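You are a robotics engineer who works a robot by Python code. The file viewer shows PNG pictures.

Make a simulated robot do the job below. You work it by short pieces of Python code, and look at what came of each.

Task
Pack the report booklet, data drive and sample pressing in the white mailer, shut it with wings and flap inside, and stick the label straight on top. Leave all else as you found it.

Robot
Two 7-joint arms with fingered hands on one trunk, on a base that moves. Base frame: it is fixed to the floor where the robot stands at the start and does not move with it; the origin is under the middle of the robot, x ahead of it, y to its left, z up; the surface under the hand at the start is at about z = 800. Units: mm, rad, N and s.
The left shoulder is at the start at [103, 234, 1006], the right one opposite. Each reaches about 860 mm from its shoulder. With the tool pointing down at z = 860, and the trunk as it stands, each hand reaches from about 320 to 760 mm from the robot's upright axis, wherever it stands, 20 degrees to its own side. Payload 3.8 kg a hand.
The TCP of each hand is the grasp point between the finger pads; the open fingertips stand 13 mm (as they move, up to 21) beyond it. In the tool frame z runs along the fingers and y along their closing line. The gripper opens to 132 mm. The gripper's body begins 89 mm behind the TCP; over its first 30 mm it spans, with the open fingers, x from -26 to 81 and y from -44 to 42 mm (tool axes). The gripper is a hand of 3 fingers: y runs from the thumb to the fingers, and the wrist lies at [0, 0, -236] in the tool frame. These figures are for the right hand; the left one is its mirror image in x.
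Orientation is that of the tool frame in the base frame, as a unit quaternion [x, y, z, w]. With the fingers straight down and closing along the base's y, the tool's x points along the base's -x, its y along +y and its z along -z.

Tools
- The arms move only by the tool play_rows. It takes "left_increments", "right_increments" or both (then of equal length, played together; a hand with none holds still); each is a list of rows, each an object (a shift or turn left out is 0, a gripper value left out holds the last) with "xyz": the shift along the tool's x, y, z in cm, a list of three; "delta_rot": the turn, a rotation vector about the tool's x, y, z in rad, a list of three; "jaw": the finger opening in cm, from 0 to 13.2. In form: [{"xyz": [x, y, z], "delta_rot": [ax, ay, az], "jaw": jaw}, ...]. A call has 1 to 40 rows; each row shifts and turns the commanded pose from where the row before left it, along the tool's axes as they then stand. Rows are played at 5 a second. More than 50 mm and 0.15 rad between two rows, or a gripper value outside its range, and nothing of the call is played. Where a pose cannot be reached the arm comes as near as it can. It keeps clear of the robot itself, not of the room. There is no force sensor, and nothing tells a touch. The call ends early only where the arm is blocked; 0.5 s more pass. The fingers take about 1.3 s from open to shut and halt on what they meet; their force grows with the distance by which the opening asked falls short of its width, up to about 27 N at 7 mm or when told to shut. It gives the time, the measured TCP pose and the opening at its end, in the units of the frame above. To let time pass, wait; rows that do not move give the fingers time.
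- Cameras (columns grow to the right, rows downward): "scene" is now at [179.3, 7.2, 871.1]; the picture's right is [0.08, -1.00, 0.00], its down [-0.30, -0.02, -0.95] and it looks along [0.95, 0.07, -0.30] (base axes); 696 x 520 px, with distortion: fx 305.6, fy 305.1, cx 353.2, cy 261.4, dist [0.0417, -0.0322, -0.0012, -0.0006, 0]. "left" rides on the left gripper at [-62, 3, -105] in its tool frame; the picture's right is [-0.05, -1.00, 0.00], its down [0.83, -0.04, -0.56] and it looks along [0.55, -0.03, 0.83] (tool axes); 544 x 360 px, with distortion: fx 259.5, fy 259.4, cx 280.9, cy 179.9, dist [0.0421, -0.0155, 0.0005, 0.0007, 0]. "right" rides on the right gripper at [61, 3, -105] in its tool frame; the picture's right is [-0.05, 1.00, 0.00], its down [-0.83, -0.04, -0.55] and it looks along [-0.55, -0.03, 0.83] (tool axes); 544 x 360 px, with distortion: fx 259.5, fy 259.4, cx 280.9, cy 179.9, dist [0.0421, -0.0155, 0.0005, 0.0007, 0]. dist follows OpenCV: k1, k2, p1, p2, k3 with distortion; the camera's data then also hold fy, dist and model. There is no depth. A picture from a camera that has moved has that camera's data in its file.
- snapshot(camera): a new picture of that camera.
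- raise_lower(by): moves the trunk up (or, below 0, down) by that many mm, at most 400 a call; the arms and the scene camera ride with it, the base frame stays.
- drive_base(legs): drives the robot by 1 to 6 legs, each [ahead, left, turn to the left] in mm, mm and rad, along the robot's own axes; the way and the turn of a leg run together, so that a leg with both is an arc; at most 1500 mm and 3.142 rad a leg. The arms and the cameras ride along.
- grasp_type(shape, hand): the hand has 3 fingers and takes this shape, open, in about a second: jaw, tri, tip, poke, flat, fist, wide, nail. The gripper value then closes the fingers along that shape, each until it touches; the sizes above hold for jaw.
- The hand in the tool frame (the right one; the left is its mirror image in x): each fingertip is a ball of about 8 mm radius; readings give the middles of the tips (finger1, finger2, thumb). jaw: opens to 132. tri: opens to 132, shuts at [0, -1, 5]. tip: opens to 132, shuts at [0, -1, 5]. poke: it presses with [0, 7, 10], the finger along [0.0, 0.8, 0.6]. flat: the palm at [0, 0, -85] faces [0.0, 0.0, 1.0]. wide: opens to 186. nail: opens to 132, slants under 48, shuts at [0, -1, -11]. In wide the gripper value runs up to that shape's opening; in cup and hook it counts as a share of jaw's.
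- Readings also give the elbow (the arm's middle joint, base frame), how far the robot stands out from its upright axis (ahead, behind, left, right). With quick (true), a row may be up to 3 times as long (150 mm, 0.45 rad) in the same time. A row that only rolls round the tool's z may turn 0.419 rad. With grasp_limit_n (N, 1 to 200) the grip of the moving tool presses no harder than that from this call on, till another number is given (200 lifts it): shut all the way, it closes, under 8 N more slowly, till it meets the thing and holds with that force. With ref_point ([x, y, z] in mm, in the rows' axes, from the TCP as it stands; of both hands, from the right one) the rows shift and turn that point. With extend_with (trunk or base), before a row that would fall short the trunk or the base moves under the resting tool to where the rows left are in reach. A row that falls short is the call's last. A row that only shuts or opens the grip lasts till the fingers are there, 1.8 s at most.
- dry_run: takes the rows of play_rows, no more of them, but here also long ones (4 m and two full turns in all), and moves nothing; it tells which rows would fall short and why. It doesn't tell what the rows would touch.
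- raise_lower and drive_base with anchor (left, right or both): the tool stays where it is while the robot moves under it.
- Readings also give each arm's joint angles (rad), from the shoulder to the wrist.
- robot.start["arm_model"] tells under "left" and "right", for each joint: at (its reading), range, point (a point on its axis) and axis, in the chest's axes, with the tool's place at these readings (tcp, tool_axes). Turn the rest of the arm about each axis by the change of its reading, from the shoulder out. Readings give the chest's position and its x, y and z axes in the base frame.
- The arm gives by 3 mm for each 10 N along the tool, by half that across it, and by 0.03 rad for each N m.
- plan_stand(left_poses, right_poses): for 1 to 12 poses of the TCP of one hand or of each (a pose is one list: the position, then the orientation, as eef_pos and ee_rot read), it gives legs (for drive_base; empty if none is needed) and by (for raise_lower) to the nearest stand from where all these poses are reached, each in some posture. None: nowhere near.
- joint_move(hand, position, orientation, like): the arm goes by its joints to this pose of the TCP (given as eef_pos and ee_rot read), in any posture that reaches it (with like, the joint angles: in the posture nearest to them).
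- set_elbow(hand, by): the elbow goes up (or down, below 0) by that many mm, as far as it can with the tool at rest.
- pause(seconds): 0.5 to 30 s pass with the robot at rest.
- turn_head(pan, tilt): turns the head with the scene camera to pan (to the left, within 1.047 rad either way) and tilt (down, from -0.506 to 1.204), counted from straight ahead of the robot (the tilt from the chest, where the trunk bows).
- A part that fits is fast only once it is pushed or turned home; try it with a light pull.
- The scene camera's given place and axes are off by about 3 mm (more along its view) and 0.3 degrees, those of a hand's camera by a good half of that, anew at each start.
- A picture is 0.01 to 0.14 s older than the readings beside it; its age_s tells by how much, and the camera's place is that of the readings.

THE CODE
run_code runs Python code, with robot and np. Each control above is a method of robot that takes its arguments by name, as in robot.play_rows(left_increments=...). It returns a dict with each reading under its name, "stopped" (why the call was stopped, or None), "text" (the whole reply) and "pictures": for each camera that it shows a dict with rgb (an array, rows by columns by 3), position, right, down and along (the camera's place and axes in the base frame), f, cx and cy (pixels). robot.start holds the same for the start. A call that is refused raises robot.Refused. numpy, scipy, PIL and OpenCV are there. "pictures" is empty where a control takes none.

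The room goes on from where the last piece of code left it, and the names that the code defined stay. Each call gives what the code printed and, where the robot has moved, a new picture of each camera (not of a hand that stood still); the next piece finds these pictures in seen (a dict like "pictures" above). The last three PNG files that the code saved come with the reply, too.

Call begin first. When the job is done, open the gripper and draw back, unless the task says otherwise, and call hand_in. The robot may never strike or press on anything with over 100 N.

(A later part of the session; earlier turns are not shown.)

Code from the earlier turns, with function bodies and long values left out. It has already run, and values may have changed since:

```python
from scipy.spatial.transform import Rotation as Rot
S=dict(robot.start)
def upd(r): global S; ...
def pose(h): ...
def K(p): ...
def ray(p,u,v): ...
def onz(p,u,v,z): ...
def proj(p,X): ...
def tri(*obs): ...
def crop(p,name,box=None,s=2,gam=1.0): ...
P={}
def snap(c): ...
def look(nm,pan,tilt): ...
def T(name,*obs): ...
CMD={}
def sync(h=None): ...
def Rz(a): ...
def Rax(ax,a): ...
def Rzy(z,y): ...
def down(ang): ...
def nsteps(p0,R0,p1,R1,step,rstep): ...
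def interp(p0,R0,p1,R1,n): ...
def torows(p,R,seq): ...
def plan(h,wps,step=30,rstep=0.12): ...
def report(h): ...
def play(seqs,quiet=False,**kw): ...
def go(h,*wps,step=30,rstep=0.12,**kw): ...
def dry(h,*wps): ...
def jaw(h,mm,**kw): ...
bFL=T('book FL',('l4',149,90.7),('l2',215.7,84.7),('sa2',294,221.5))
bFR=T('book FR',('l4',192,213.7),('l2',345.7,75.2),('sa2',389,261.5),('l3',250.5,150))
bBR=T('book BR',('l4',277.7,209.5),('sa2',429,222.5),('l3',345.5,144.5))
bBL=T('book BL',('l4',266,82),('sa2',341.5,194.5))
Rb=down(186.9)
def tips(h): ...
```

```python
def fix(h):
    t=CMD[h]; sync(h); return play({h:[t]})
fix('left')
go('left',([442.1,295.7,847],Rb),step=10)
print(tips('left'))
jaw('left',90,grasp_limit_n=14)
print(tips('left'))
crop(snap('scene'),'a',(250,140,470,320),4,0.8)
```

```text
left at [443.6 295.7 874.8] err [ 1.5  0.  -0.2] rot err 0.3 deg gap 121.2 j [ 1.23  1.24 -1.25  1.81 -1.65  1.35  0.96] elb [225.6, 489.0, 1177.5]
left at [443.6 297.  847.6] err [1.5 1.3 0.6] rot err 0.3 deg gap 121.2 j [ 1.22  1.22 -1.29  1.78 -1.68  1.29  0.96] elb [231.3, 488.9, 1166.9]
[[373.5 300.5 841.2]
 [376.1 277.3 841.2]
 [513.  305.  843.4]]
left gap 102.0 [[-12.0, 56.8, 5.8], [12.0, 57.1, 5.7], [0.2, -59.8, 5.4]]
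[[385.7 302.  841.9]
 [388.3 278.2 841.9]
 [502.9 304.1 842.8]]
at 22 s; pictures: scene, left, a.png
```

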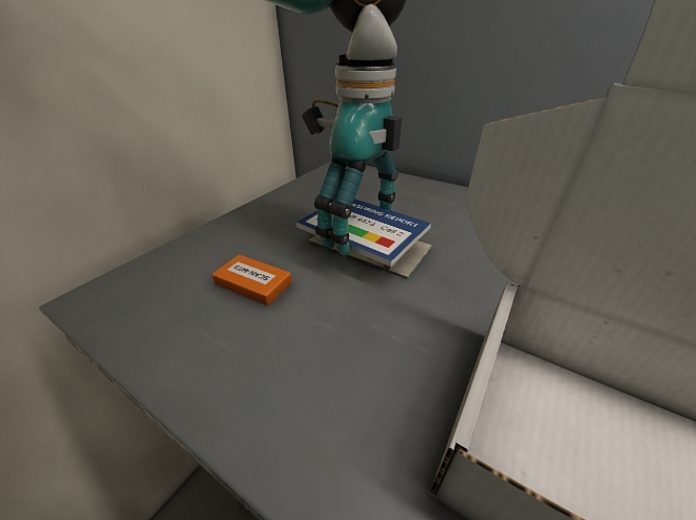

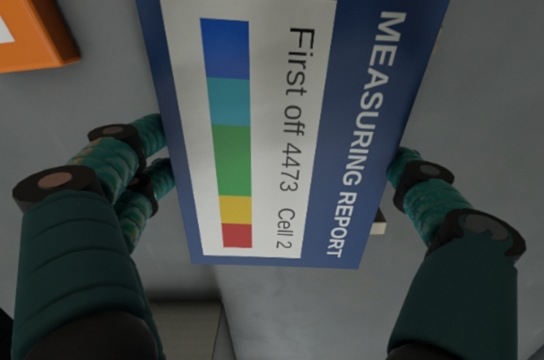

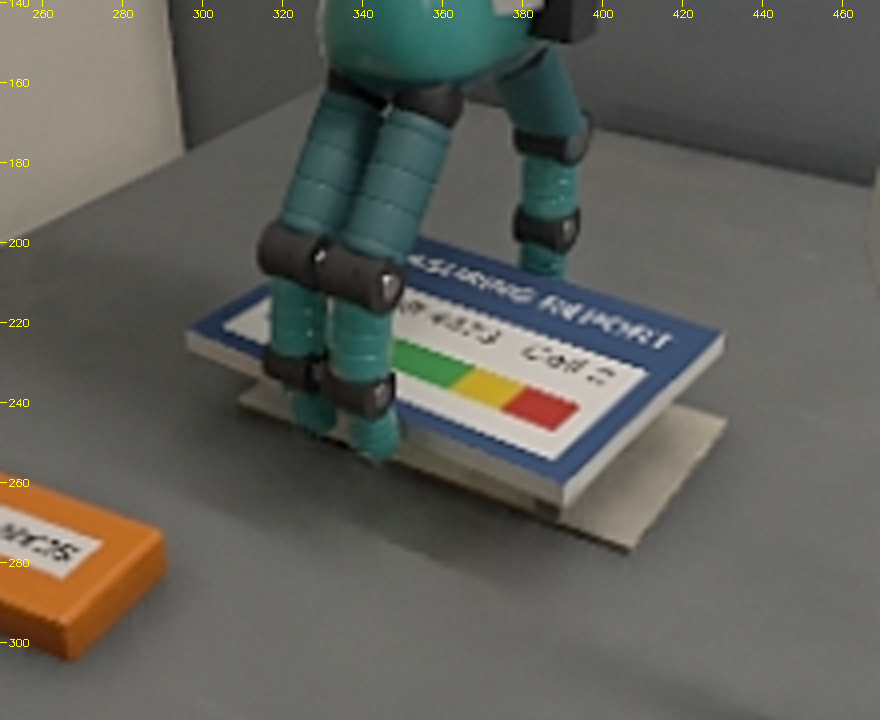

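```python
go('left',([442.1,295.7,870],Rb),step=8)
go('left',([442.1,295.7,930],Rb),([325,250,935],down(190.3)),step=20)
P['l5']=snap('left')
look('sd',0.0,0.8)
crop(P['sd'],'a',(200,150,420,440),3.5,0.8)
crop(P['sd'],'b',(420,150,640,400),4,0.8)
crop(P['l5'],'c',s=2)
```

```text
left at [443.  295.  869.1] err [ 0.9 -0.7 -0.9] rot err 0.3 deg gap 101.5 j [ 1.24  1.25 -1.27  1.81 -1.65  1.33  0.96] elb [228.9, 491.5, 1179.7]
left at [325.5 249.5 935.3] err [ 0.5 -0.5  0.3] rot err 0.3 deg gap 101.5 j [ 1.3   1.41 -1.21  2.32 -1.59  1.41  1.38] elb [193.6, 512.2, 1220.6]
at 27 s; pictures: scene, left, a.png, b.png, c.png
```

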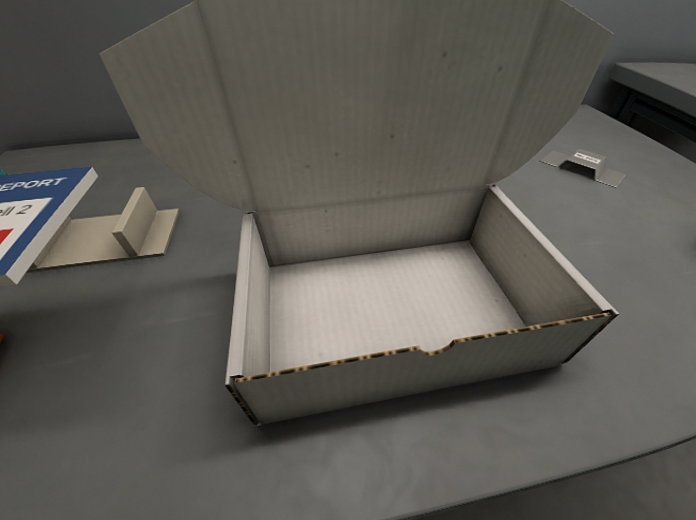

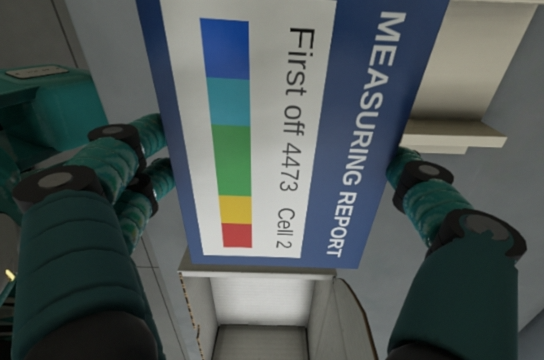

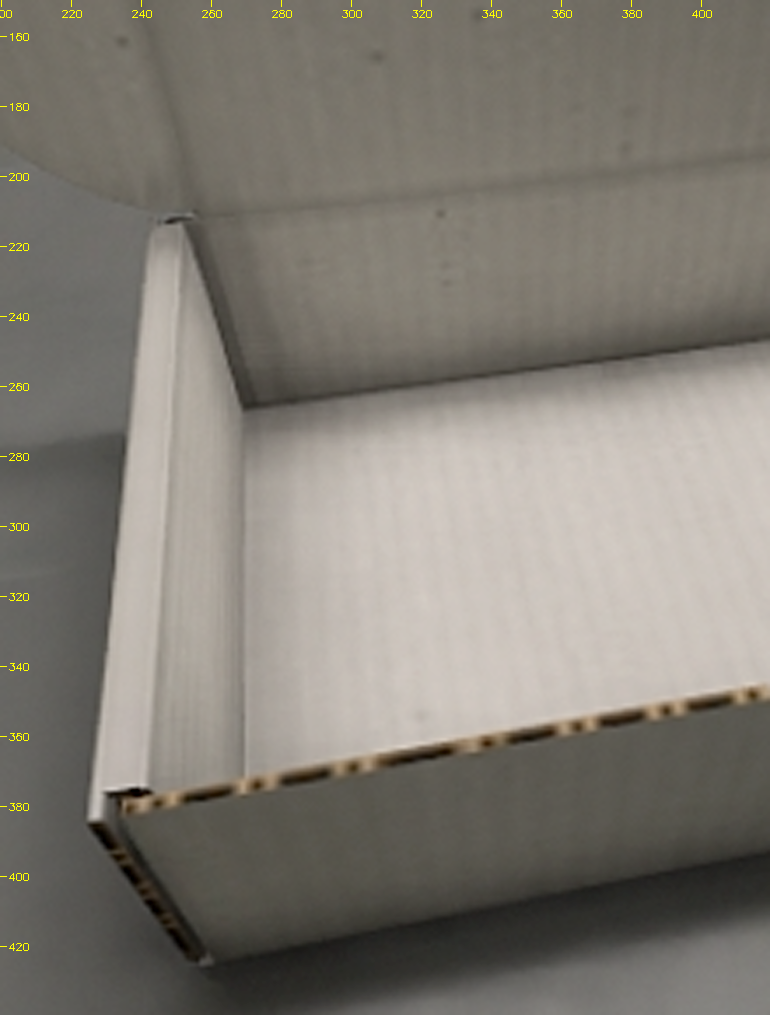

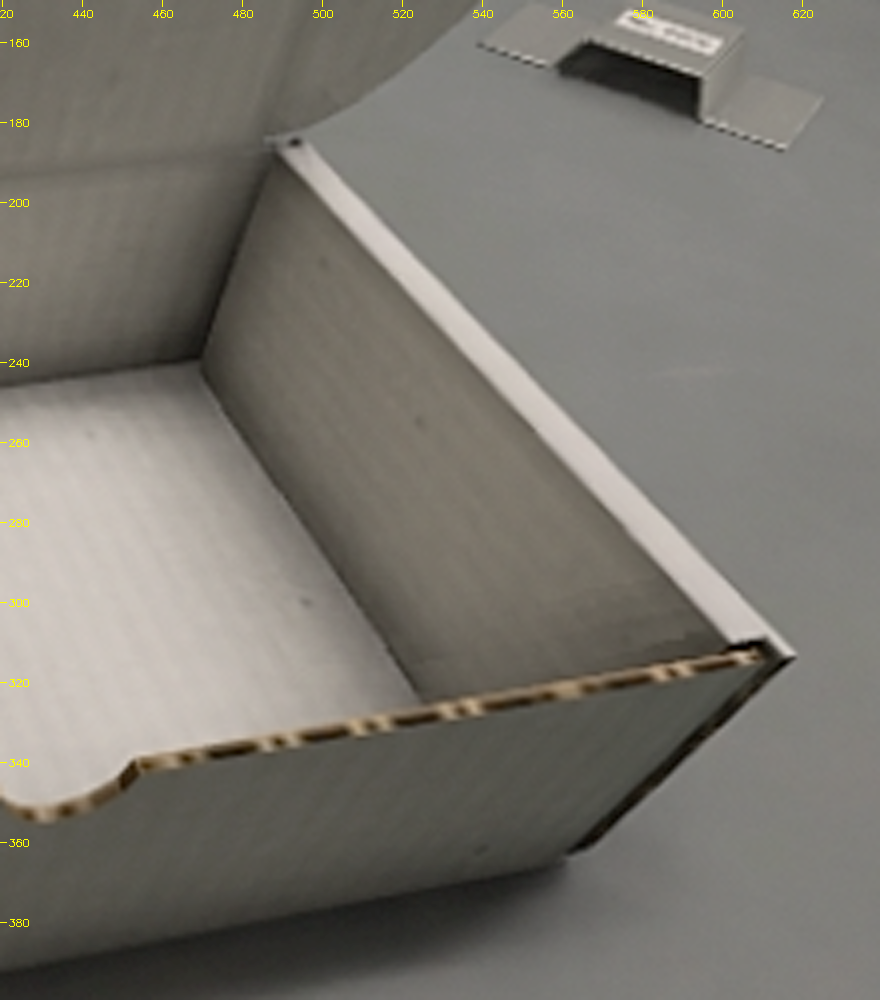

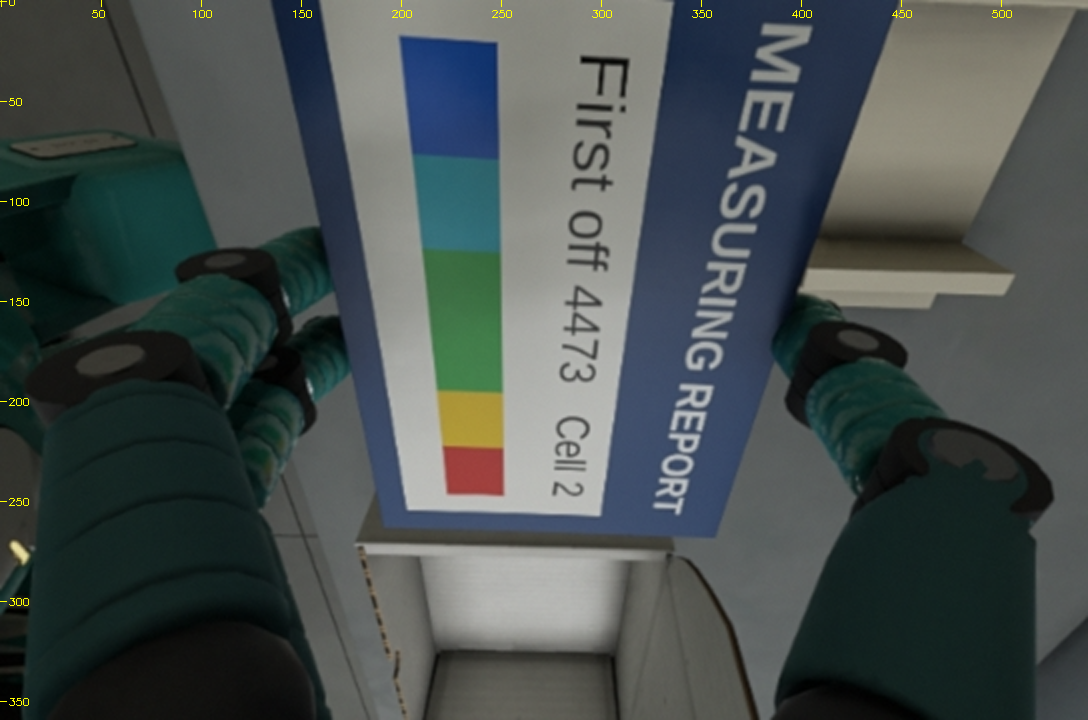

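```python
p=P['sd']
pts={'FLout':(225,384.5,873.5),'FRout':(618.5,313.5,873.5),'FLin':(242.5,374.5,873.5),'FRin':(601,311.5,873.5),'BLin':(252,213.5,873.5),'BLout':(243,214,873.5),'BRin':(488.5,187,873.5),'BRout':(497,186,873.5),'flBL':(269,266,803),'flBR':(470,240,803),'FLb':(259,426,800),'FRb':(562,364,800),'fwL':(235,380,873.5),'fwR':(609,313,873.5),'notchL':(418,347.5,873.5),'notchR':(454,340.5,873.5)}
W={k:onz(p,*v) for k,v in pts.items()}
for k in W: print(k,W[k])
def ang(v): return np.degrees(np.arctan2(v[1],v[0]))
print(ang(W['FLout']-W['FRout']),ang(W['BLin']-W['FLin']),ang(W['BRin']-W['FRin']),ang(W['flBL']-W['flBR']),ang(W['FLb']-W['FRb']))
BA=10.2
def setbox(c,a):
    global BC,BA,BU,BV,BR
    BC=np.array([c[0],c[1],0.]);BA=a;BR=Rz(a);BU=BR[:,0];BV=BR[:,1]
def B(u,v,z): return BC+BR@np.array([u,v,z],float)
def toB(X): return (np.array(X,float)-BC)@BR
setbox((W['FLin']+W['FRin']+W['BLin']+W['BRin'])/4,10.2);print(BC)
for k in W: print(k,toB(W[k]))
print('l5',[toB(onz(P['l5'],*v)) for v in [(178,272,873.5),(336.5,275,873.5),(218.5,325.5,803),(306,327.5,803)]])
print('l3',[toB(onz(P['l3'],*v)) for v in [(145,254,873.5),(258,242,873.5),(266,205,800),(162,214,800),(211,303,803)]])
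print('l2',[toB(onz(P['l2'],*v)) for v in [(437,55,800),(470,66,873.5)]])
```

```text
FLout [259.5  71.1 873.5]
FRout [ 306.8 -175.2  873.5]
FLin [265.1  62.9 873.5]
FRin [ 308.5 -164.5  873.5]
BLin [416.3  92.5 873.5]
BLout [415.5 100.4 873.5]
BRin [ 460.3 -136.6  873.5]
BRout [ 462.  -145.7  873.5]
flBL [416.9  91.1 803. ]
flBR [ 459.1 -137.2  803. ]
FLb [259.7  68.3 800. ]
FRb [ 307.3 -173.7  800. ]
fwL [262.   66.3 873.5]
fwR [ 307.3 -169.1  873.5]
notchL [281.8 -39.4 873.5]
notchR [286.7 -62.3 873.5]
100.8769154243653 11.07309475349392 10.413144538404152 100.47187595718805 101.13952647136298
[362.6 -36.4   0. ]
FLout [-82.4 124.1 873.5]
FRout [ -79.4 -126.7  873.5]
FLin [-78.3 115.  873.5]
FRin [ -75.9 -116.5  873.5]
BLin [ 75.7 117.4 873.5]
BLout [ 76.3 125.3 873.5]
BRin [  78.4 -115.9  873.5]
BRout [  78.6 -125.1  873.5]
flBL [ 76.1 115.9 803. ]
flBR [  77.2 -116.2  803. ]
FLb [-82.7 121.3 800. ]
FRb [ -78.6 -125.3  800. ]
fwL [-80.8 118.9 873.5]
fwR [ -77.9 -120.8  873.5]
notchL [-80.   11.4 873.5]
notchR [-79.3 -12.1 873.5]
l5 [array([-78.5, 127.2, 873.5]), array([ 78.1, 130.1, 873.5]), array([ -71.7, -108.1,  803. ]), array([  77.5, -107.3,  803. ])]
l3 [array([-78.6, 121.8, 873.5]), array([ 71.8, 125.3, 873.5]), array([ 78.1, 124.6, 800. ]), array([-83.4, 126.6, 800. ]), array([ -71.3, -111.8,  803. ])]
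l2 [array([ 78.7, 123.3, 800. ]), array([ 80.1, 127.3, 873.5])]
at 27 s; pictures: none, as the robot has not moved
```

```python
setbox((362.5,-36),10.7)
Rb=down(180+BA)
go('left',(B(-20,290,935),Rb),(B(-20,0,935),Rb),(B(0,0,910),Rb),step=20)
fix('left')
print(toB(tips('left')))
P['l6']=snap('left');P['se']=snap('scene')
crop(P['se'],'a',(180,0,660,440),2.2,0.8)
```

```text
left at [364.9 -35.7 911.6] err [2.4 0.3 1.6] rot err 0.2 deg gap 101.5 j [ 1.54  0.47 -1.31  1.77 -1.69  1.54  1.8 ] elb [347.6, 262.3, 1160.1]
left at [362.5 -35.9 908.4] err [ 0.   0.1 -1.6] rot err 0.3 deg gap 101.5 j [ 1.54  0.47 -1.31  1.78 -1.69  1.54  1.8 ] elb [346.5, 264.3, 1157.3]
[[-56.8  12.3 902.9]
 [-57.1 -11.7 902.9]
 [ 59.8  -0.2 902.8]]
at 32 s; pictures: scene, left, a.png
```

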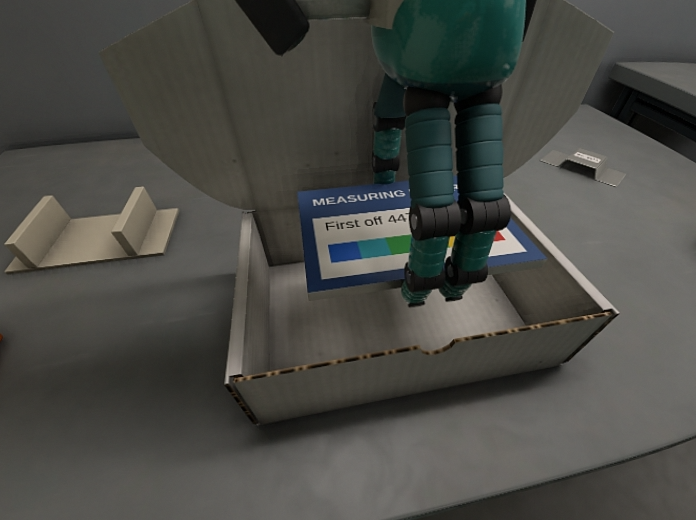

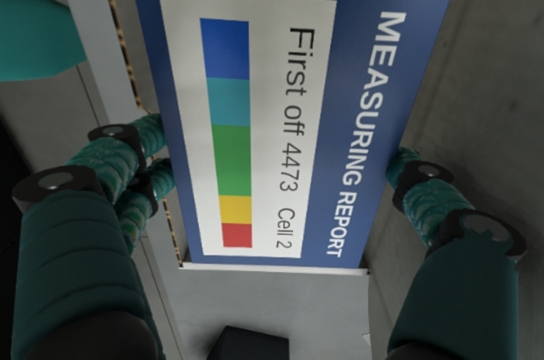

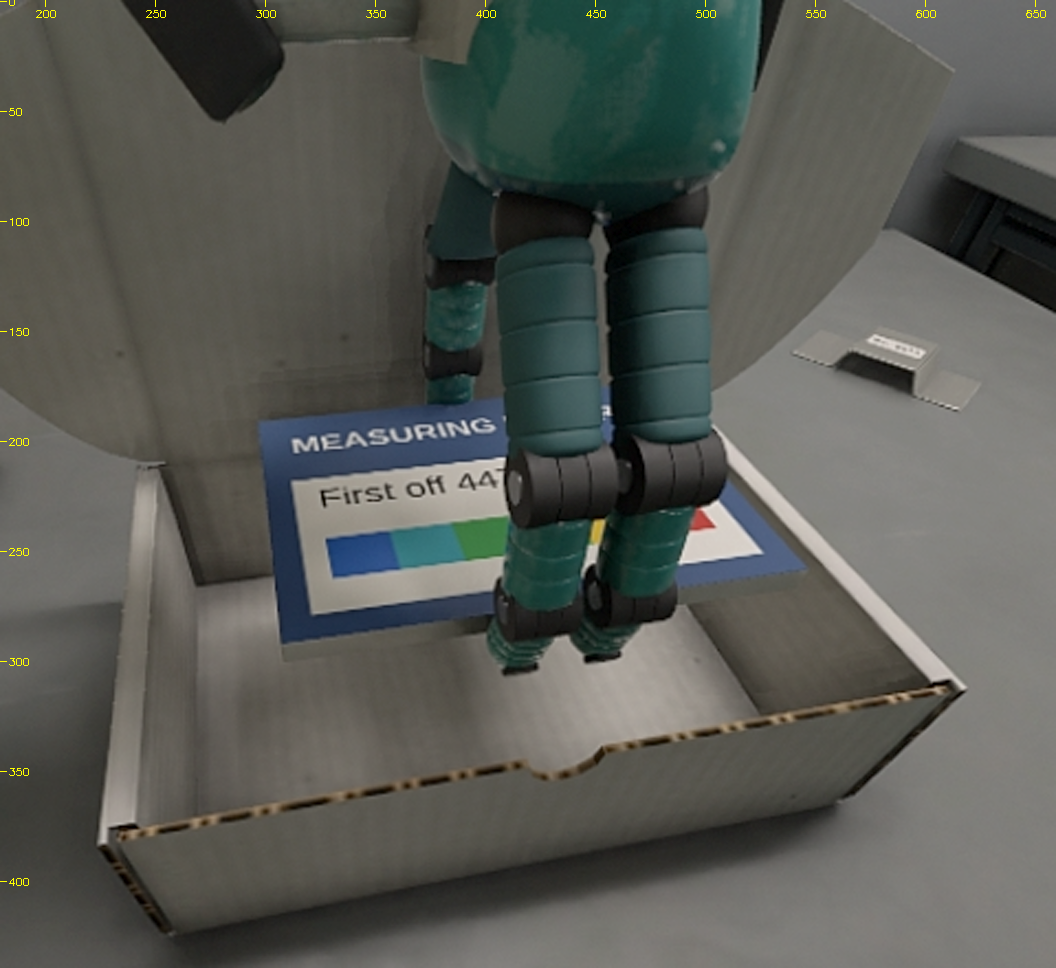

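```python
go('left',(B(0,0,850),Rb),step=10)
print(toB(tips('left')))
crop(snap('scene'),'a',(180,100,660,440),2,0.8)
go('left',(B(0,0,819.5),Rb),step=6)
print(toB(tips('left')))
```

```text
left at [361.6 -34.5 849.2] err [-0.9  1.5 -0.8] rot err 0.3 deg gap 101.5 j [ 1.46  0.44 -1.4   1.74 -1.78  1.44  1.78] elb [341.5, 263.6, 1128.4]
[[-57.4  13.8 843.7]
 [-57.8 -10.2 843.7]
 [ 59.2   1.3 843.6]]
left at [360.7 -34.9 817.7] err [-1.8  1.1 -1.8] rot err 0.3 deg gap 101.5 j [ 1.42  0.41 -1.44  1.7  -1.83  1.4   1.77] elb [338.1, 259.7, 1109.0]
[[-58.4  13.6 812.2]
 [-58.7 -10.4 812.2]
 [ 58.2   1.1 812.1]]
at 35 s; pictures: scene, left, a.png
```

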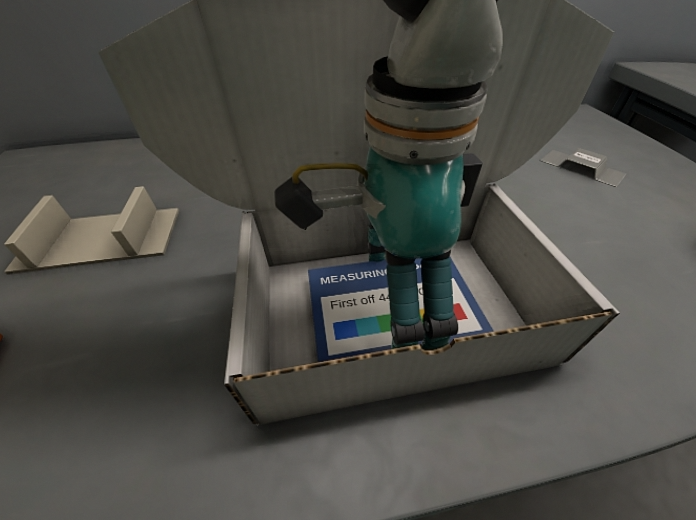

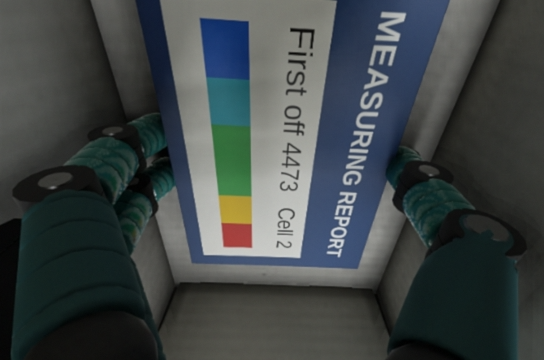

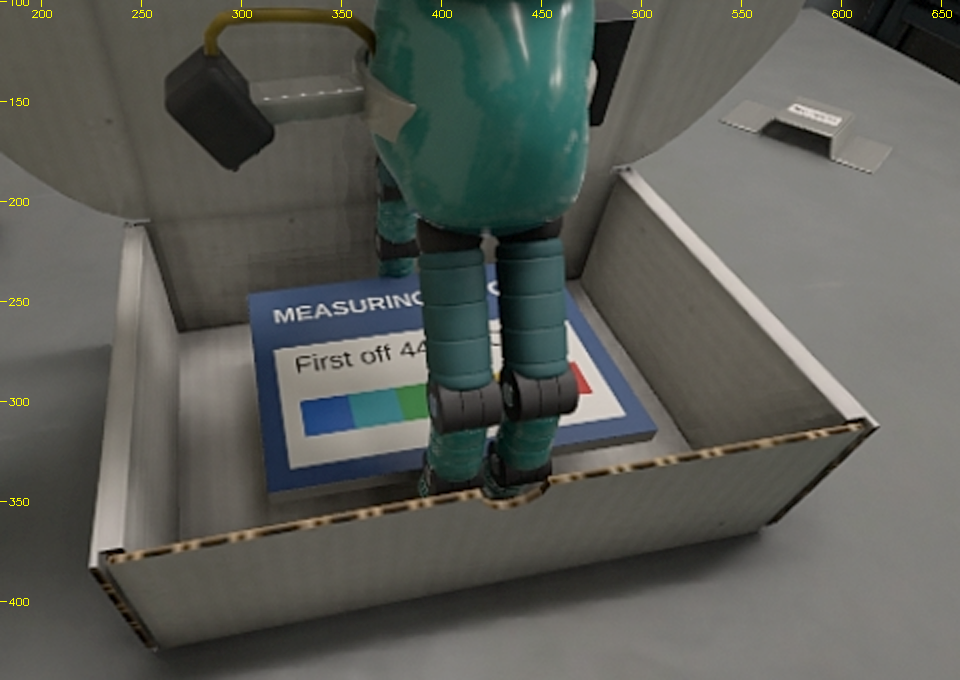

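```python
go('left',(B(1.5,0,819.5),Rb))
jaw('left',111)
upd(robot.pause(seconds=0.5))
P['l7']=snap('left')
go('left',(B(1.5,0,845),Rb),step=6)
go('left',(B(0,0,920),Rb),step=15)
crop(P['l7'],'a',s=1.5)
```

```text
left at [362.9 -34.2 817.3] err [-1.1  1.5 -2.2] rot err 0.3 deg gap 101.5 j [ 1.42  0.41 -1.44  1.69 -1.83  1.4   1.76] elb [337.8, 258.5, 1115.2]
left gap 109.1 [[-13.1, 63.5, 4.3], [12.2, 63.2, 5.8], [0.4, -64.2, 4.1]]
left at [362.3 -35.2 844.8] err [-1.7  0.5 -0.2] rot err 0.2 deg gap 109.9 j [ 1.46  0.43 -1.41  1.72 -1.79  1.44  1.78] elb [340.3, 257.3, 1125.6]
left at [361.2 -36.8 919.6] err [-1.3 -0.8 -0.4] rot err 0.2 deg gap 109.9 j [ 1.56  0.48 -1.3   1.79 -1.66  1.54  1.81] elb [346.6, 260.7, 1166.8]
at 40 s; pictures: scene, left, a.png
```

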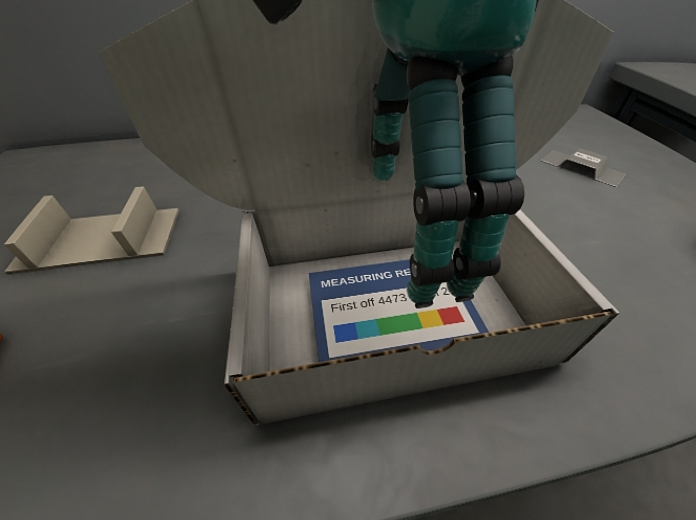

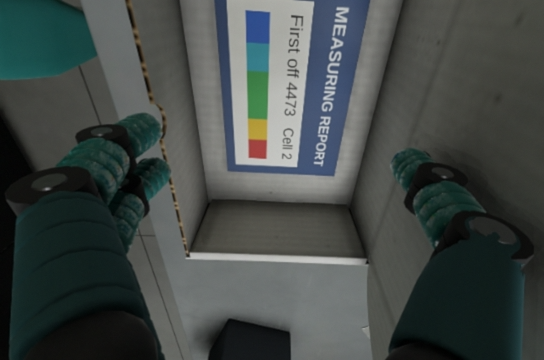

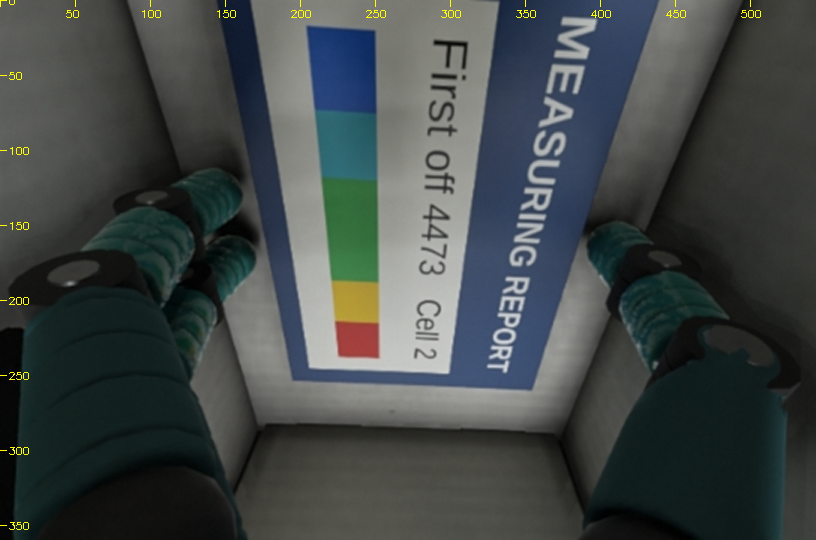

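```python
T('p1',('r1',246.5,190.5),('sb',268.5,183.5),('sd',538.5,160),('r0',236,243))
T('p2',('r1',212,166),('sb',329,185),('sd',615.5,187),('r0',189,215))
T('p3',('r1',200.5,178),('sb',331.5,172.5),('sd',625,173.5),('r0',177,230))
T('ptop',('r1',221.5,177),('sb',309,176),('sd',594.5,168))
Rd=down(195.4)
go('left',(B(-20,0,930),Rb,72),(B(-20,250,930),Rb),([300.4,348.9,900],Rd),step=30)
fix('left')
P['l8']=snap('left')
look('sf',0.9,0.75)
crop(P['l8'],'a',s=2)
```

```text
p1 [ 658.3 -301.3  799. ] [1.9, 1.3, 0.2, 1.8]
p2 [ 578.  -378.1  799.4] [0.9, 1.1, 0.7, 1.6]
p3 [ 611.2 -411.3  802.2] [2.1, 0.7, 0.6, 2.0]
ptop [ 602.2 -353.3  815.4] [2.2, 1.4, 0.9]
left at [299.  348.1 900.1] err [-1.4 -0.8  0.1] rot err 0.3 deg gap 71.9 j [ 1.09  1.71 -1.23  2.32 -1.63  1.21  1.17] elb [105.8, 549.5, 1244.6]
left at [300.5 350.8 900.5] err [0.1 1.9 0.5] rot err 0.3 deg gap 71.9 j [ 1.09  1.71 -1.23  2.32 -1.63  1.21  1.17] elb [105.8, 549.5, 1244.6]
at 46 s; pictures: scene, left, a.png
```

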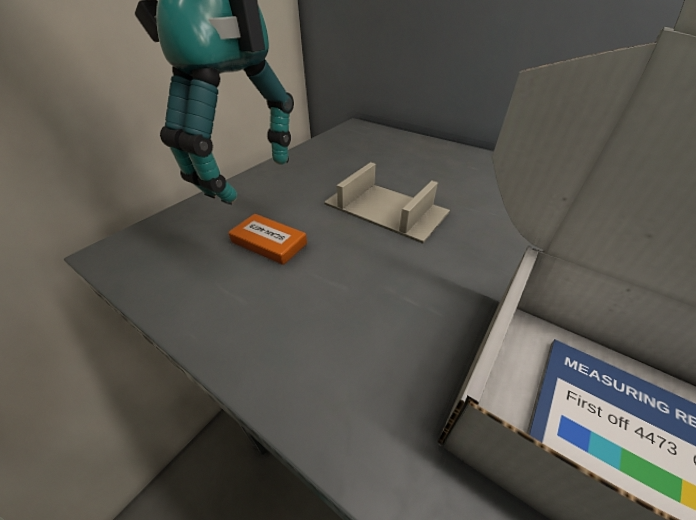

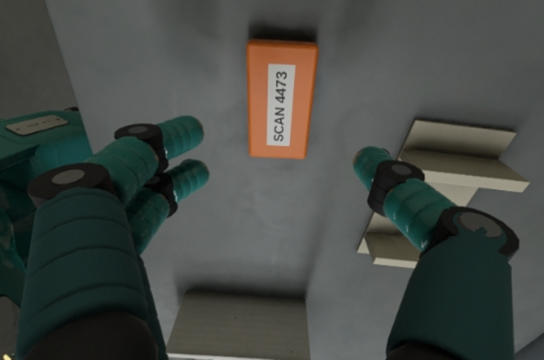

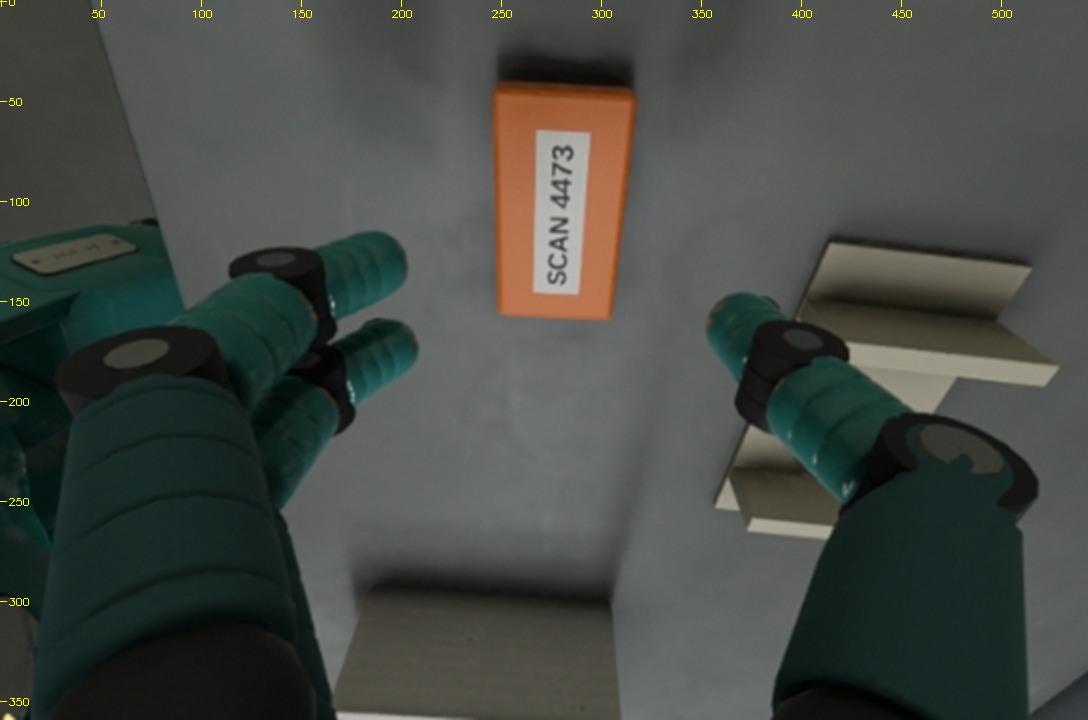

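```python
c=[onz(P['l8'],u,v,814) for u,v in [(247,46),(317,49),(305,159),(249,157)]];print(c,np.mean(c,0),ang(c[1]-c[0]),ang(c[0]-c[3]))
cd=np.mean(c,0)
go('left',([cd[0],cd[1],850],Rd),step=20);fix('left')
print(tips('left'))
go('left',([cd[0],cd[1],816],Rd),step=8)
print(tips('left'))
jaw('left',30,grasp_limit_n=12)
go('left',([cd[0],cd[1],850],Rd),step=8)
```

```text
[array([265.8, 381.1, 814. ]), array([309.7, 393.9, 814. ]), array([332.3, 315.3, 814. ]), array([287.6, 302.3, 814. ])] [298.8 348.1 814. ] 16.302000941990336 105.43182661781454
left at [297.8 349.4 850.5] err [-1.   1.3  0.5] rot err 0.3 deg gap 71.9 j [ 1.04  1.65 -1.33  2.28 -1.76  1.11  1.21] elb [120.9, 548.1, 1219.0]
left at [299.9 348.4 850.3] err [1.1 0.3 0.3] rot err 0.2 deg gap 71.9 j [ 1.04  1.64 -1.33  2.28 -1.77  1.12  1.22] elb [121.2, 543.5, 1219.7]
[[254.2 348.3 845.6]
 [260.9 325.6 845.1]
 [343.  360.5 846. ]]
left at [299.9 347.4 816.4] err [ 1.1 -0.7  0.4] rot err 0.2 deg gap 71.9 j [ 0.99  1.57 -1.36  2.23 -1.86  1.08  1.24] elb [130.2, 545.5, 1199.7]
[[254.2 347.3 811.7]
 [260.9 324.6 811.2]
 [343.  359.5 812.1]]
left gap 43.5 [[-12.3, 29.4, 4.6], [12.2, 29.8, 4.2], [-0.4, -30.3, 4.0]]
left at [298.8 347.3 849.8] err [-0.  -0.8 -0.2] rot err 0.4 deg gap 43.6 j [ 1.03  1.64 -1.32  2.29 -1.78  1.12  1.22] elb [118.9, 546.7, 1221.0]
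at 51 s; pictures: scene, left
```

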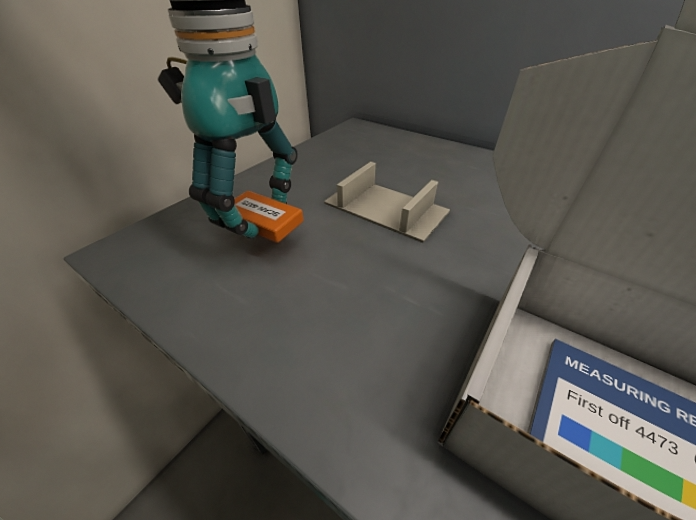

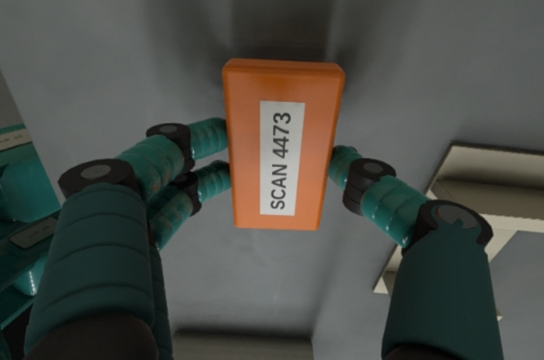

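```python
upd(robot.turn_head(pan=0.0,tilt=0.8))
go('left',([cd[0],cd[1],930],Rd),(B(-15,250,930),Rb),(B(-15,30,930),Rb),(B(12,30,870),Rb),step=25)
fix('left')
go('left',(B(12,30,829),Rb),step=6)
P['l9']=snap('left')
```

```text
left at [366.8  -4.5 869.6] err [-1.9 -0.2 -0.4] rot err 0.4 deg gap 43.6 j [ 1.46  0.54 -1.36  1.82 -1.76  1.48  1.76] elb [337.8, 291.7, 1140.6]
left at [369.9  -3.8 869.7] err [ 1.2  0.5 -0.3] rot err 0.5 deg gap 43.6 j [ 1.46  0.54 -1.35  1.82 -1.76  1.47  1.75] elb [336.9, 291.8, 1138.9]
left at [369.8  -4.  827.9] err [ 1.1  0.3 -1.1] rot err 0.4 deg gap 43.6 j [ 1.4   0.51 -1.41  1.76 -1.83  1.42  1.73] elb [333.4, 290.1, 1112.5]
at 60 s; pictures: scene, left
```

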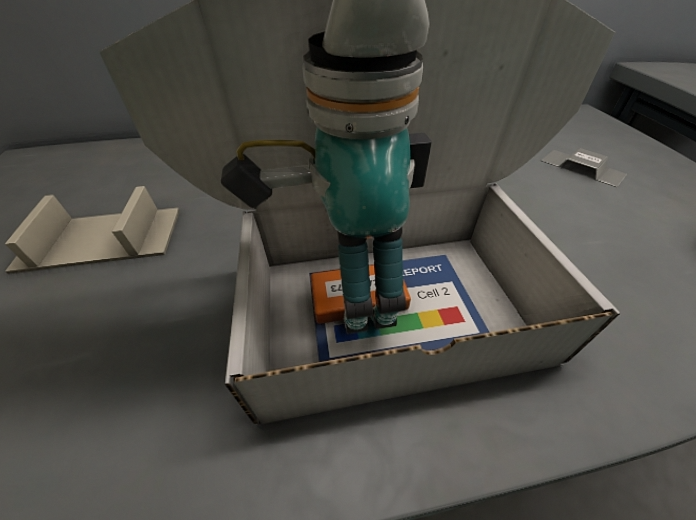

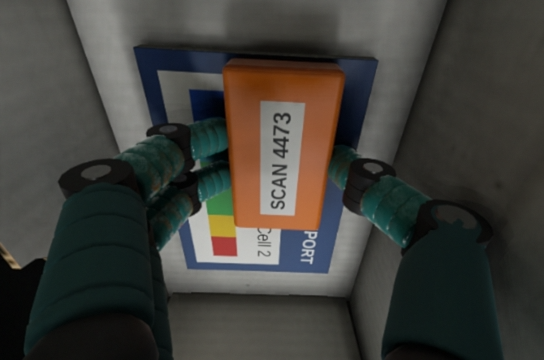

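```python
jaw('left',62)
go('left',(B(12,30,850),Rb),step=7)
go('left',(B(-10,30,930),Rb),(B(-10,330,960),Rb),step=30)
sync('right')
for a in (43.7,223.7):
    mid=down(90+(a-90)/2)
    dry('right',([330,-330,1150],mid),([560,-356,1000],down(a)),([635,-356,900],down(a)),([635,-356,815],down(a)),([635,-356,930],down(a)),(B(-15,-300,930),down(a-33)),(B(-15,-40,930),down(a-33)),(B(5,-40,828),down(a-33)))
```

```text
left gap 64.0 [[-11.6, 38.0, 4.5], [12.6, 38.6, 4.2], [-0.2, -43.0, 4.2]]
left at [369.   -4.7 849.3] err [ 0.3 -0.4 -0.7] rot err 0.4 deg gap 61.9 j [ 1.42  0.53 -1.38  1.79 -1.8   1.45  1.74] elb [340.6, 293.8, 1124.2]
left at [294.2 287.8 959.8] err [ 2.8  1.4 -0.2] rot err 0.6 deg gap 61.9 j [ 1.23  1.62 -1.11  2.42 -1.5   1.39  1.28] elb [137.8, 538.4, 1243.7]
DRY right right hand would fall short: row 2, 3, 4, 5, 6, 7, 8 (row 2: joint 1, 2 at its end (1 is at the shoulder); short by 71.0 mm and 0.105 rad; another posture of the arm reaches the last pose; with extend_with the robot looks for a place from which the rows are in reach)
right fingertips at the last pose, as now bent (base frame): [[444.0, -48.0, 824.0], [449.0, -72.0, 824.0], [300.0, -87.0, 825.0]]
DRY right right hand would fall short: row 2, 3, 4, 5, 6, 7, 8 (row 2: joint 1, 2 at its end (1 is at the shoulder); short by 71.0 mm and 0.279 rad; another posture of the arm reaches the last pose; with extend_with the robot looks for a place from which the rows are in reach)
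right fingertips at the last pose, as now bent (base frame): [[303.0, -99.0, 824.0], [299.0, -75.0, 824.0], [448.0, -60.0, 825.0]]
at 66 s; pictures: scene, left
```

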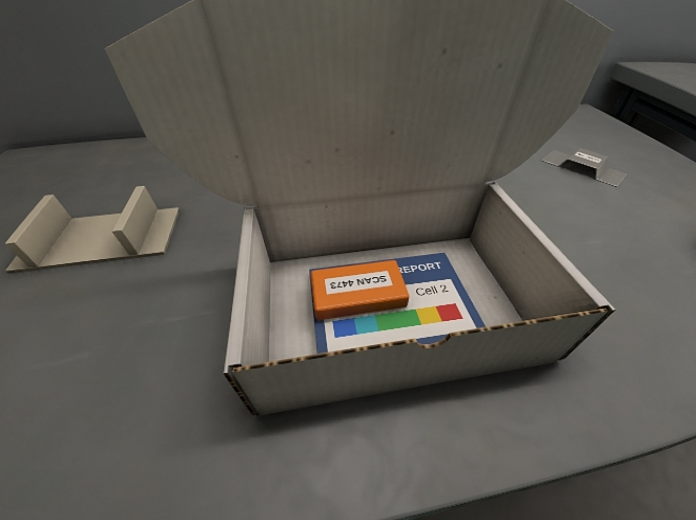

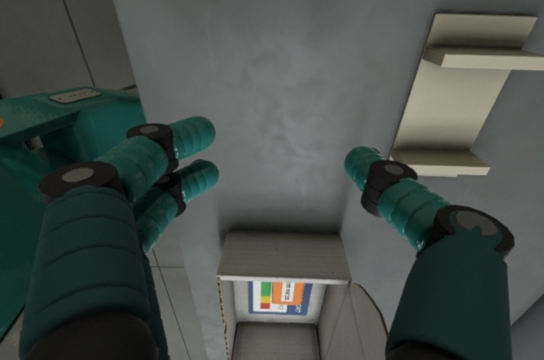

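```python
from scipy.optimize import least_squares
AM=robot.start['arm_model']
def chest():
    return np.array(S['chest position'],float),np.array(S['chest axes'],float).T
def fk(h,q,ch=None,pts=False):
    m=AM[h];R=np.eye(3);t=np.zeros(3);PP=[]
    for i in range(7):
        p=np.array(m['point'][i]);a=np.array(m['axis'][i]);a=a/np.linalg.norm(a)
        PP.append(R@p+t)
        Ri=Rot.from_rotvec(a*(q[i]-m['at'][i])).as_matrix()
        t=R@(p-Ri@p)+t;R=R@Ri
    c,C=ch or chest()
    p=C@(R@np.array(m['tcp'])+t)+c;Q=C@R@np.array(m['tool_axes']).T
    if pts: return p,Q,[C@x+c for x in PP]
    return p,Q
for h in('left','right'):
    p,Q=fk(h,S[h+'_joint angles']);print(p,pose(h)[0],np.round(Q-pose(h)[1],2).max())
def ik(h,p,R,q0,w=1.0,ch=None):
    lo,hi=np.array(AM[h]['range']).T
    q0=np.clip(np.array(q0,float),lo+.02,hi-.02)
    U,_,Vt=np.linalg.svd(R);R=U@Vt
    def f(q):
        a,A=fk(h,q,ch);return np.r_[a-p,200*Rot.from_matrix(R.T@A).as_rotvec(),w*(q-q0)]
    s=least_squares(f,q0,bounds=(lo+.01,hi-.01));return s.x,np.linalg.norm(s.fun[:6])
def iks(h,p,R,n=12,ch=None):
    lo,hi=np.array(AM[h]['range']).T;rng=np.random.default_rng(0);out=[]
    for i in range(n):
        q,e=ik(h,np.array(p,float),R,lo+(hi-lo)*rng.uniform(.15,.85,7),0.3,ch)
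        if e<2: print(np.array2string(q,precision=2),'elbow',fk(h,q,ch,True)[2][3],'margin %.2f'%np.minimum(q-lo,hi-q).min());out.append(q)
    return out
print(S['chest position'],S['right_joint angles'])
for a in (43.7,223.7):
    print(a);iks('right',[635,-356,815],down(a))
print(robot.plan_stand(right_poses=[[635,-356,815,*Rot.from_matrix(down(223.7)).as_quat()]])['text'])
```

```text
[294.3 288.3 960.1] [294.2 287.8 959.8] -0.0
[ 318.8 -190.7 1249.3] [ 319.8 -191.4 1248.1] 0.0
[-17.1, 0.2, 1182.6] [-0.297, 2.564, 1.037, 1.74, -0.635, 1.646, 2.424]
43.7
223.7
legs: [[75.0, 0.0, 0.0], [0.0, 0.0, 0.262]]
by: -100.0
at 66 s; pictures: scene
```

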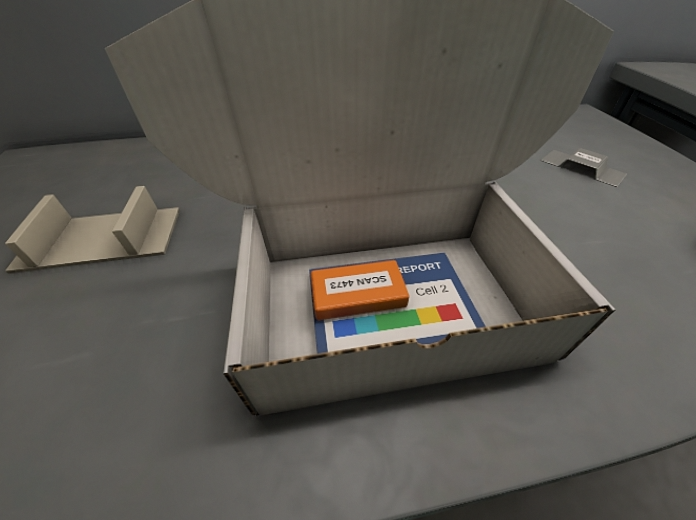

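```python
for a in (43.7,223.7):
    print(a);iks('right',[420,-380,1150],down(a),10)
```

```text
43.7
[ 2.71  1.4  -2.56  1.66 -0.9   1.41  2.72] elbow [ 132.7 -457.9 1415.4] margin 0.01
[ 2.63  0.27  2.41  1.66 -2.43 -1.28 -1.68] elbow [ 227.7 -160.1 1450.6] margin 0.15
[ 2.09 -0.03  1.66  1.68 -1.86 -1.86 -2.05] elbow [ 313.1 -116.5 1293.6] margin 0.15
[-0.39  2.5   0.49  1.52 -0.74  1.42  2.62] elbow [ 126.4 -431.5 1410.1] margin 0.07
[ 1.45  1.47 -0.79  1.66 -1.34  1.98  2.99] elbow [ 181.9 -512.3 1262.9] margin 0.01
[ 1.42  1.45 -0.74  1.66  1.79 -2.   -0.14] elbow [ 184.7 -512.  1257.5] margin 0.01
[ 1.42  1.45 -0.74  1.66  1.79 -2.   -0.14] elbow [ 184.7 -512.  1257.5] margin 0.01
223.7
[ 2.04  1.57 -1.6   1.68 -1.16  1.72 -0.24] elbow [ 152.9 -503.2 1331.7] margin 0.29
[ 2.71  0.38  2.56  1.66  0.54  1.19 -1.55] elbow [ 207.2 -188.8 1473.7] margin 0.01
[ 1.95 -0.03  1.49  1.68 -1.76 -2.    1.06] elbow [ 325.5 -126.8 1258.2] margin 0.01
[ 1.42  1.45 -0.74  1.66 -1.35  2.   -0.14] elbow [ 184.6 -512.  1257.4] margin 0.01
[-0.42  2.48  0.54  1.52 -0.77  1.44 -0.5 ] elbow [ 127.  -437.5 1404.6] margin 0.09
[-0.49  2.43  0.67  1.51 -0.84  1.49 -0.46] elbow [ 129.  -449.3 1392.2] margin 0.14
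[-0.34  2.56  0.38  1.52 -0.66  1.37 -0.57] elbow [ 125.3 -417.9 1421.4] margin 0.01
[ 2.04 -0.03  1.6   1.68  1.31  1.91 -2.06] elbow [ 317.6 -119.2 1281.7] margin 0.10
at 66 s; pictures: none, as the robot has not moved
```

```python
def jm(h,p,R,like):
    r=upd(robot.joint_move(hand=h,position=[float(x) for x in p],orientation=[float(x) for x in Rot.from_matrix(R).as_quat()],like=[float(x) for x in like]))
    CMD[h]=(np.array(p,float),R);report(h);sync(h)
q,e=ik('right',np.array([380,-380,1170.]),down(200),[2.0,1.6,-1.5,1.7,-1.2,1.75,0]);print(np.round(q,2),e)
jm('right',[380,-380,1170.],down(200),q)
```

```text
[ 2.   1.7 -1.5  1.8 -1.1  1.8  0.2] 0.0018774339764874863
right at [ 380.  -380.1 1169.2] err [ 0.  -0.1 -0.8] rot err 0.4 deg gap 131.7 j [ 1.93  1.65 -1.39  1.79 -1.15  1.81  0.24] elb [130.9, -519.2, 1323.2]
at 71 s; pictures: scene, right
```

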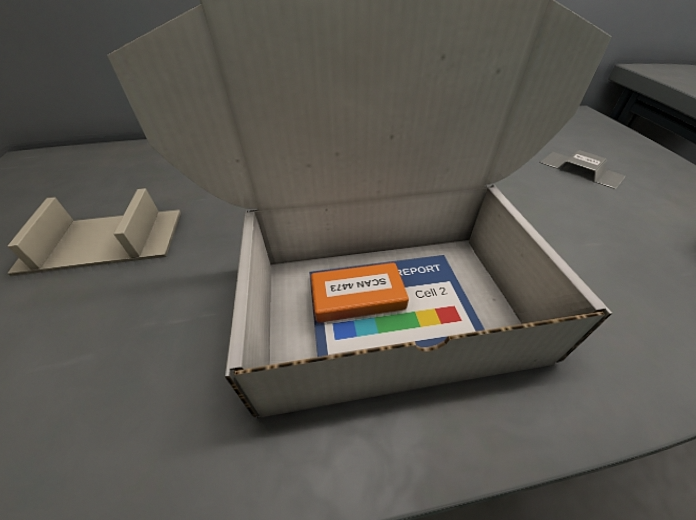

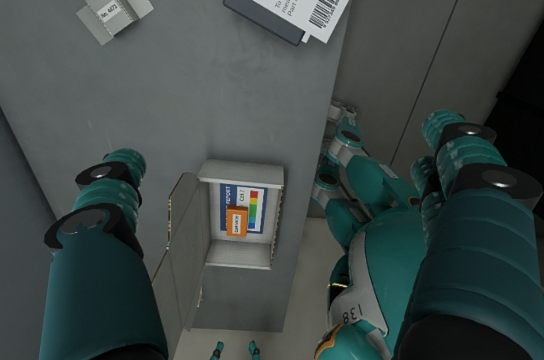

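```python
P['r2']=seen['right']
sync()
go('left',([320,330,1060],Rb))
upd(robot.raise_lower(by=-110));sync()
print(S['chest position'],S['chest axes'],S['left_eef_pos'],S['right_eef_pos'])
a=223.7
dry('right',([560,-400,1000],down(a)),([635,-356,900],down(a)),([635,-356,815],down(a)),([635,-356,930],down(a)),(B(-15,-300,930),down(a-33)),(B(-15,-40,930),down(a-33)),(B(5,-40,828),down(a-33)))
```

```text
left at [ 320.   331.1 1058.7] err [ 0.   1.1 -1.3] rot err 0.4 deg gap 61.9 j [ 1.36  1.72 -0.98  2.22 -1.24  1.6   1.06] elb [108.0, 538.2, 1279.6]
[42.7, -0.7, 1068.7] [[0.8882, -0.0001, -0.4594], [0.0, 1.0, -0.0002], [0.4594, 0.0001, 0.8882]] [320.7, 329.7, 949.5] [380.8, -380.3, 1061.2]
DRY right every row is in reach
right fingertips at the last pose, as now bent (base frame): [[305.0, -99.0, 822.0], [301.0, -75.0, 822.0], [449.0, -60.0, 824.0]]
at 74 s; pictures: scene, right, left
```

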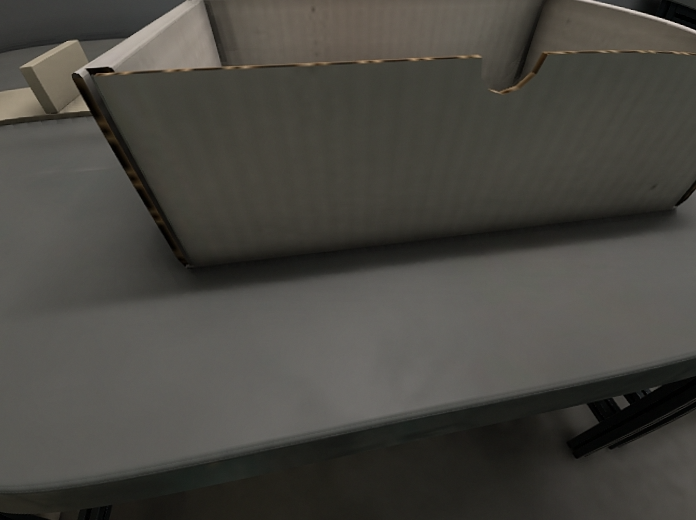

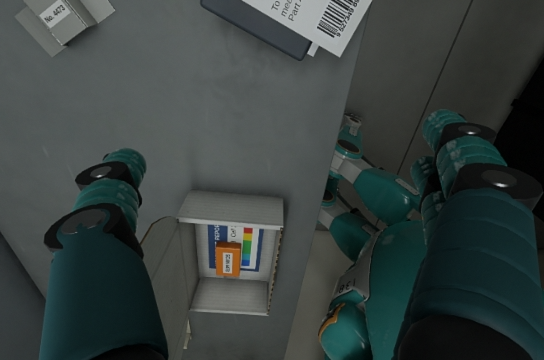

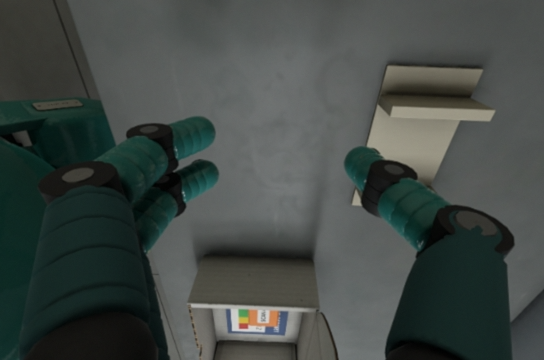

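```python
P['r3']=seen['right']
Rp=down(223.7)
go('right',([450,-520,1030],down(200)))
P['r4']=snap('right')
go('right',([635,-380,960],Rp,80))
P['r5']=snap('right')
go('right',([635,-356,880],Rp),step=20);fix('right')
P['r6']=snap('right')
look('sg',-0.6,0.35)
crop(P['r4'],'a',s=2);crop(P['r6'],'b',(150,0,420,240),4)
```

```text
right at [ 448.1 -520.  1028.3] err [-1.9  0.  -1.7] rot err 0.2 deg gap 131.7 j [ 1.51  1.82 -0.65  1.47 -1.35  1.94 -0.19] elb [172.4, -539.6, 1151.1]
right at [ 634.6 -379.   958.3] err [-0.4  1.  -1.7] rot err 0.3 deg gap 80.7 j [ 1.9   1.15 -1.01  0.97 -1.64  1.84 -0.5 ] elb [349.2, -421.9, 1117.0]
right at [ 635.7 -354.3  879.2] err [ 0.7  1.7 -0.8] rot err 0.4 deg gap 80.7 j [ 1.75  1.13 -1.01  1.1  -1.64  1.7  -0.4 ] elb [346.6, -431.1, 1076.6]
right at [ 634.1 -358.1  879.2] err [-0.9 -2.1 -0.8] rot err 0.4 deg gap 80.7 j [ 1.75  1.13 -1.02  1.09 -1.64  1.71 -0.41] elb [347.9, -429.6, 1079.6]
at 81 s; pictures: scene, right, a.png, b.png
```

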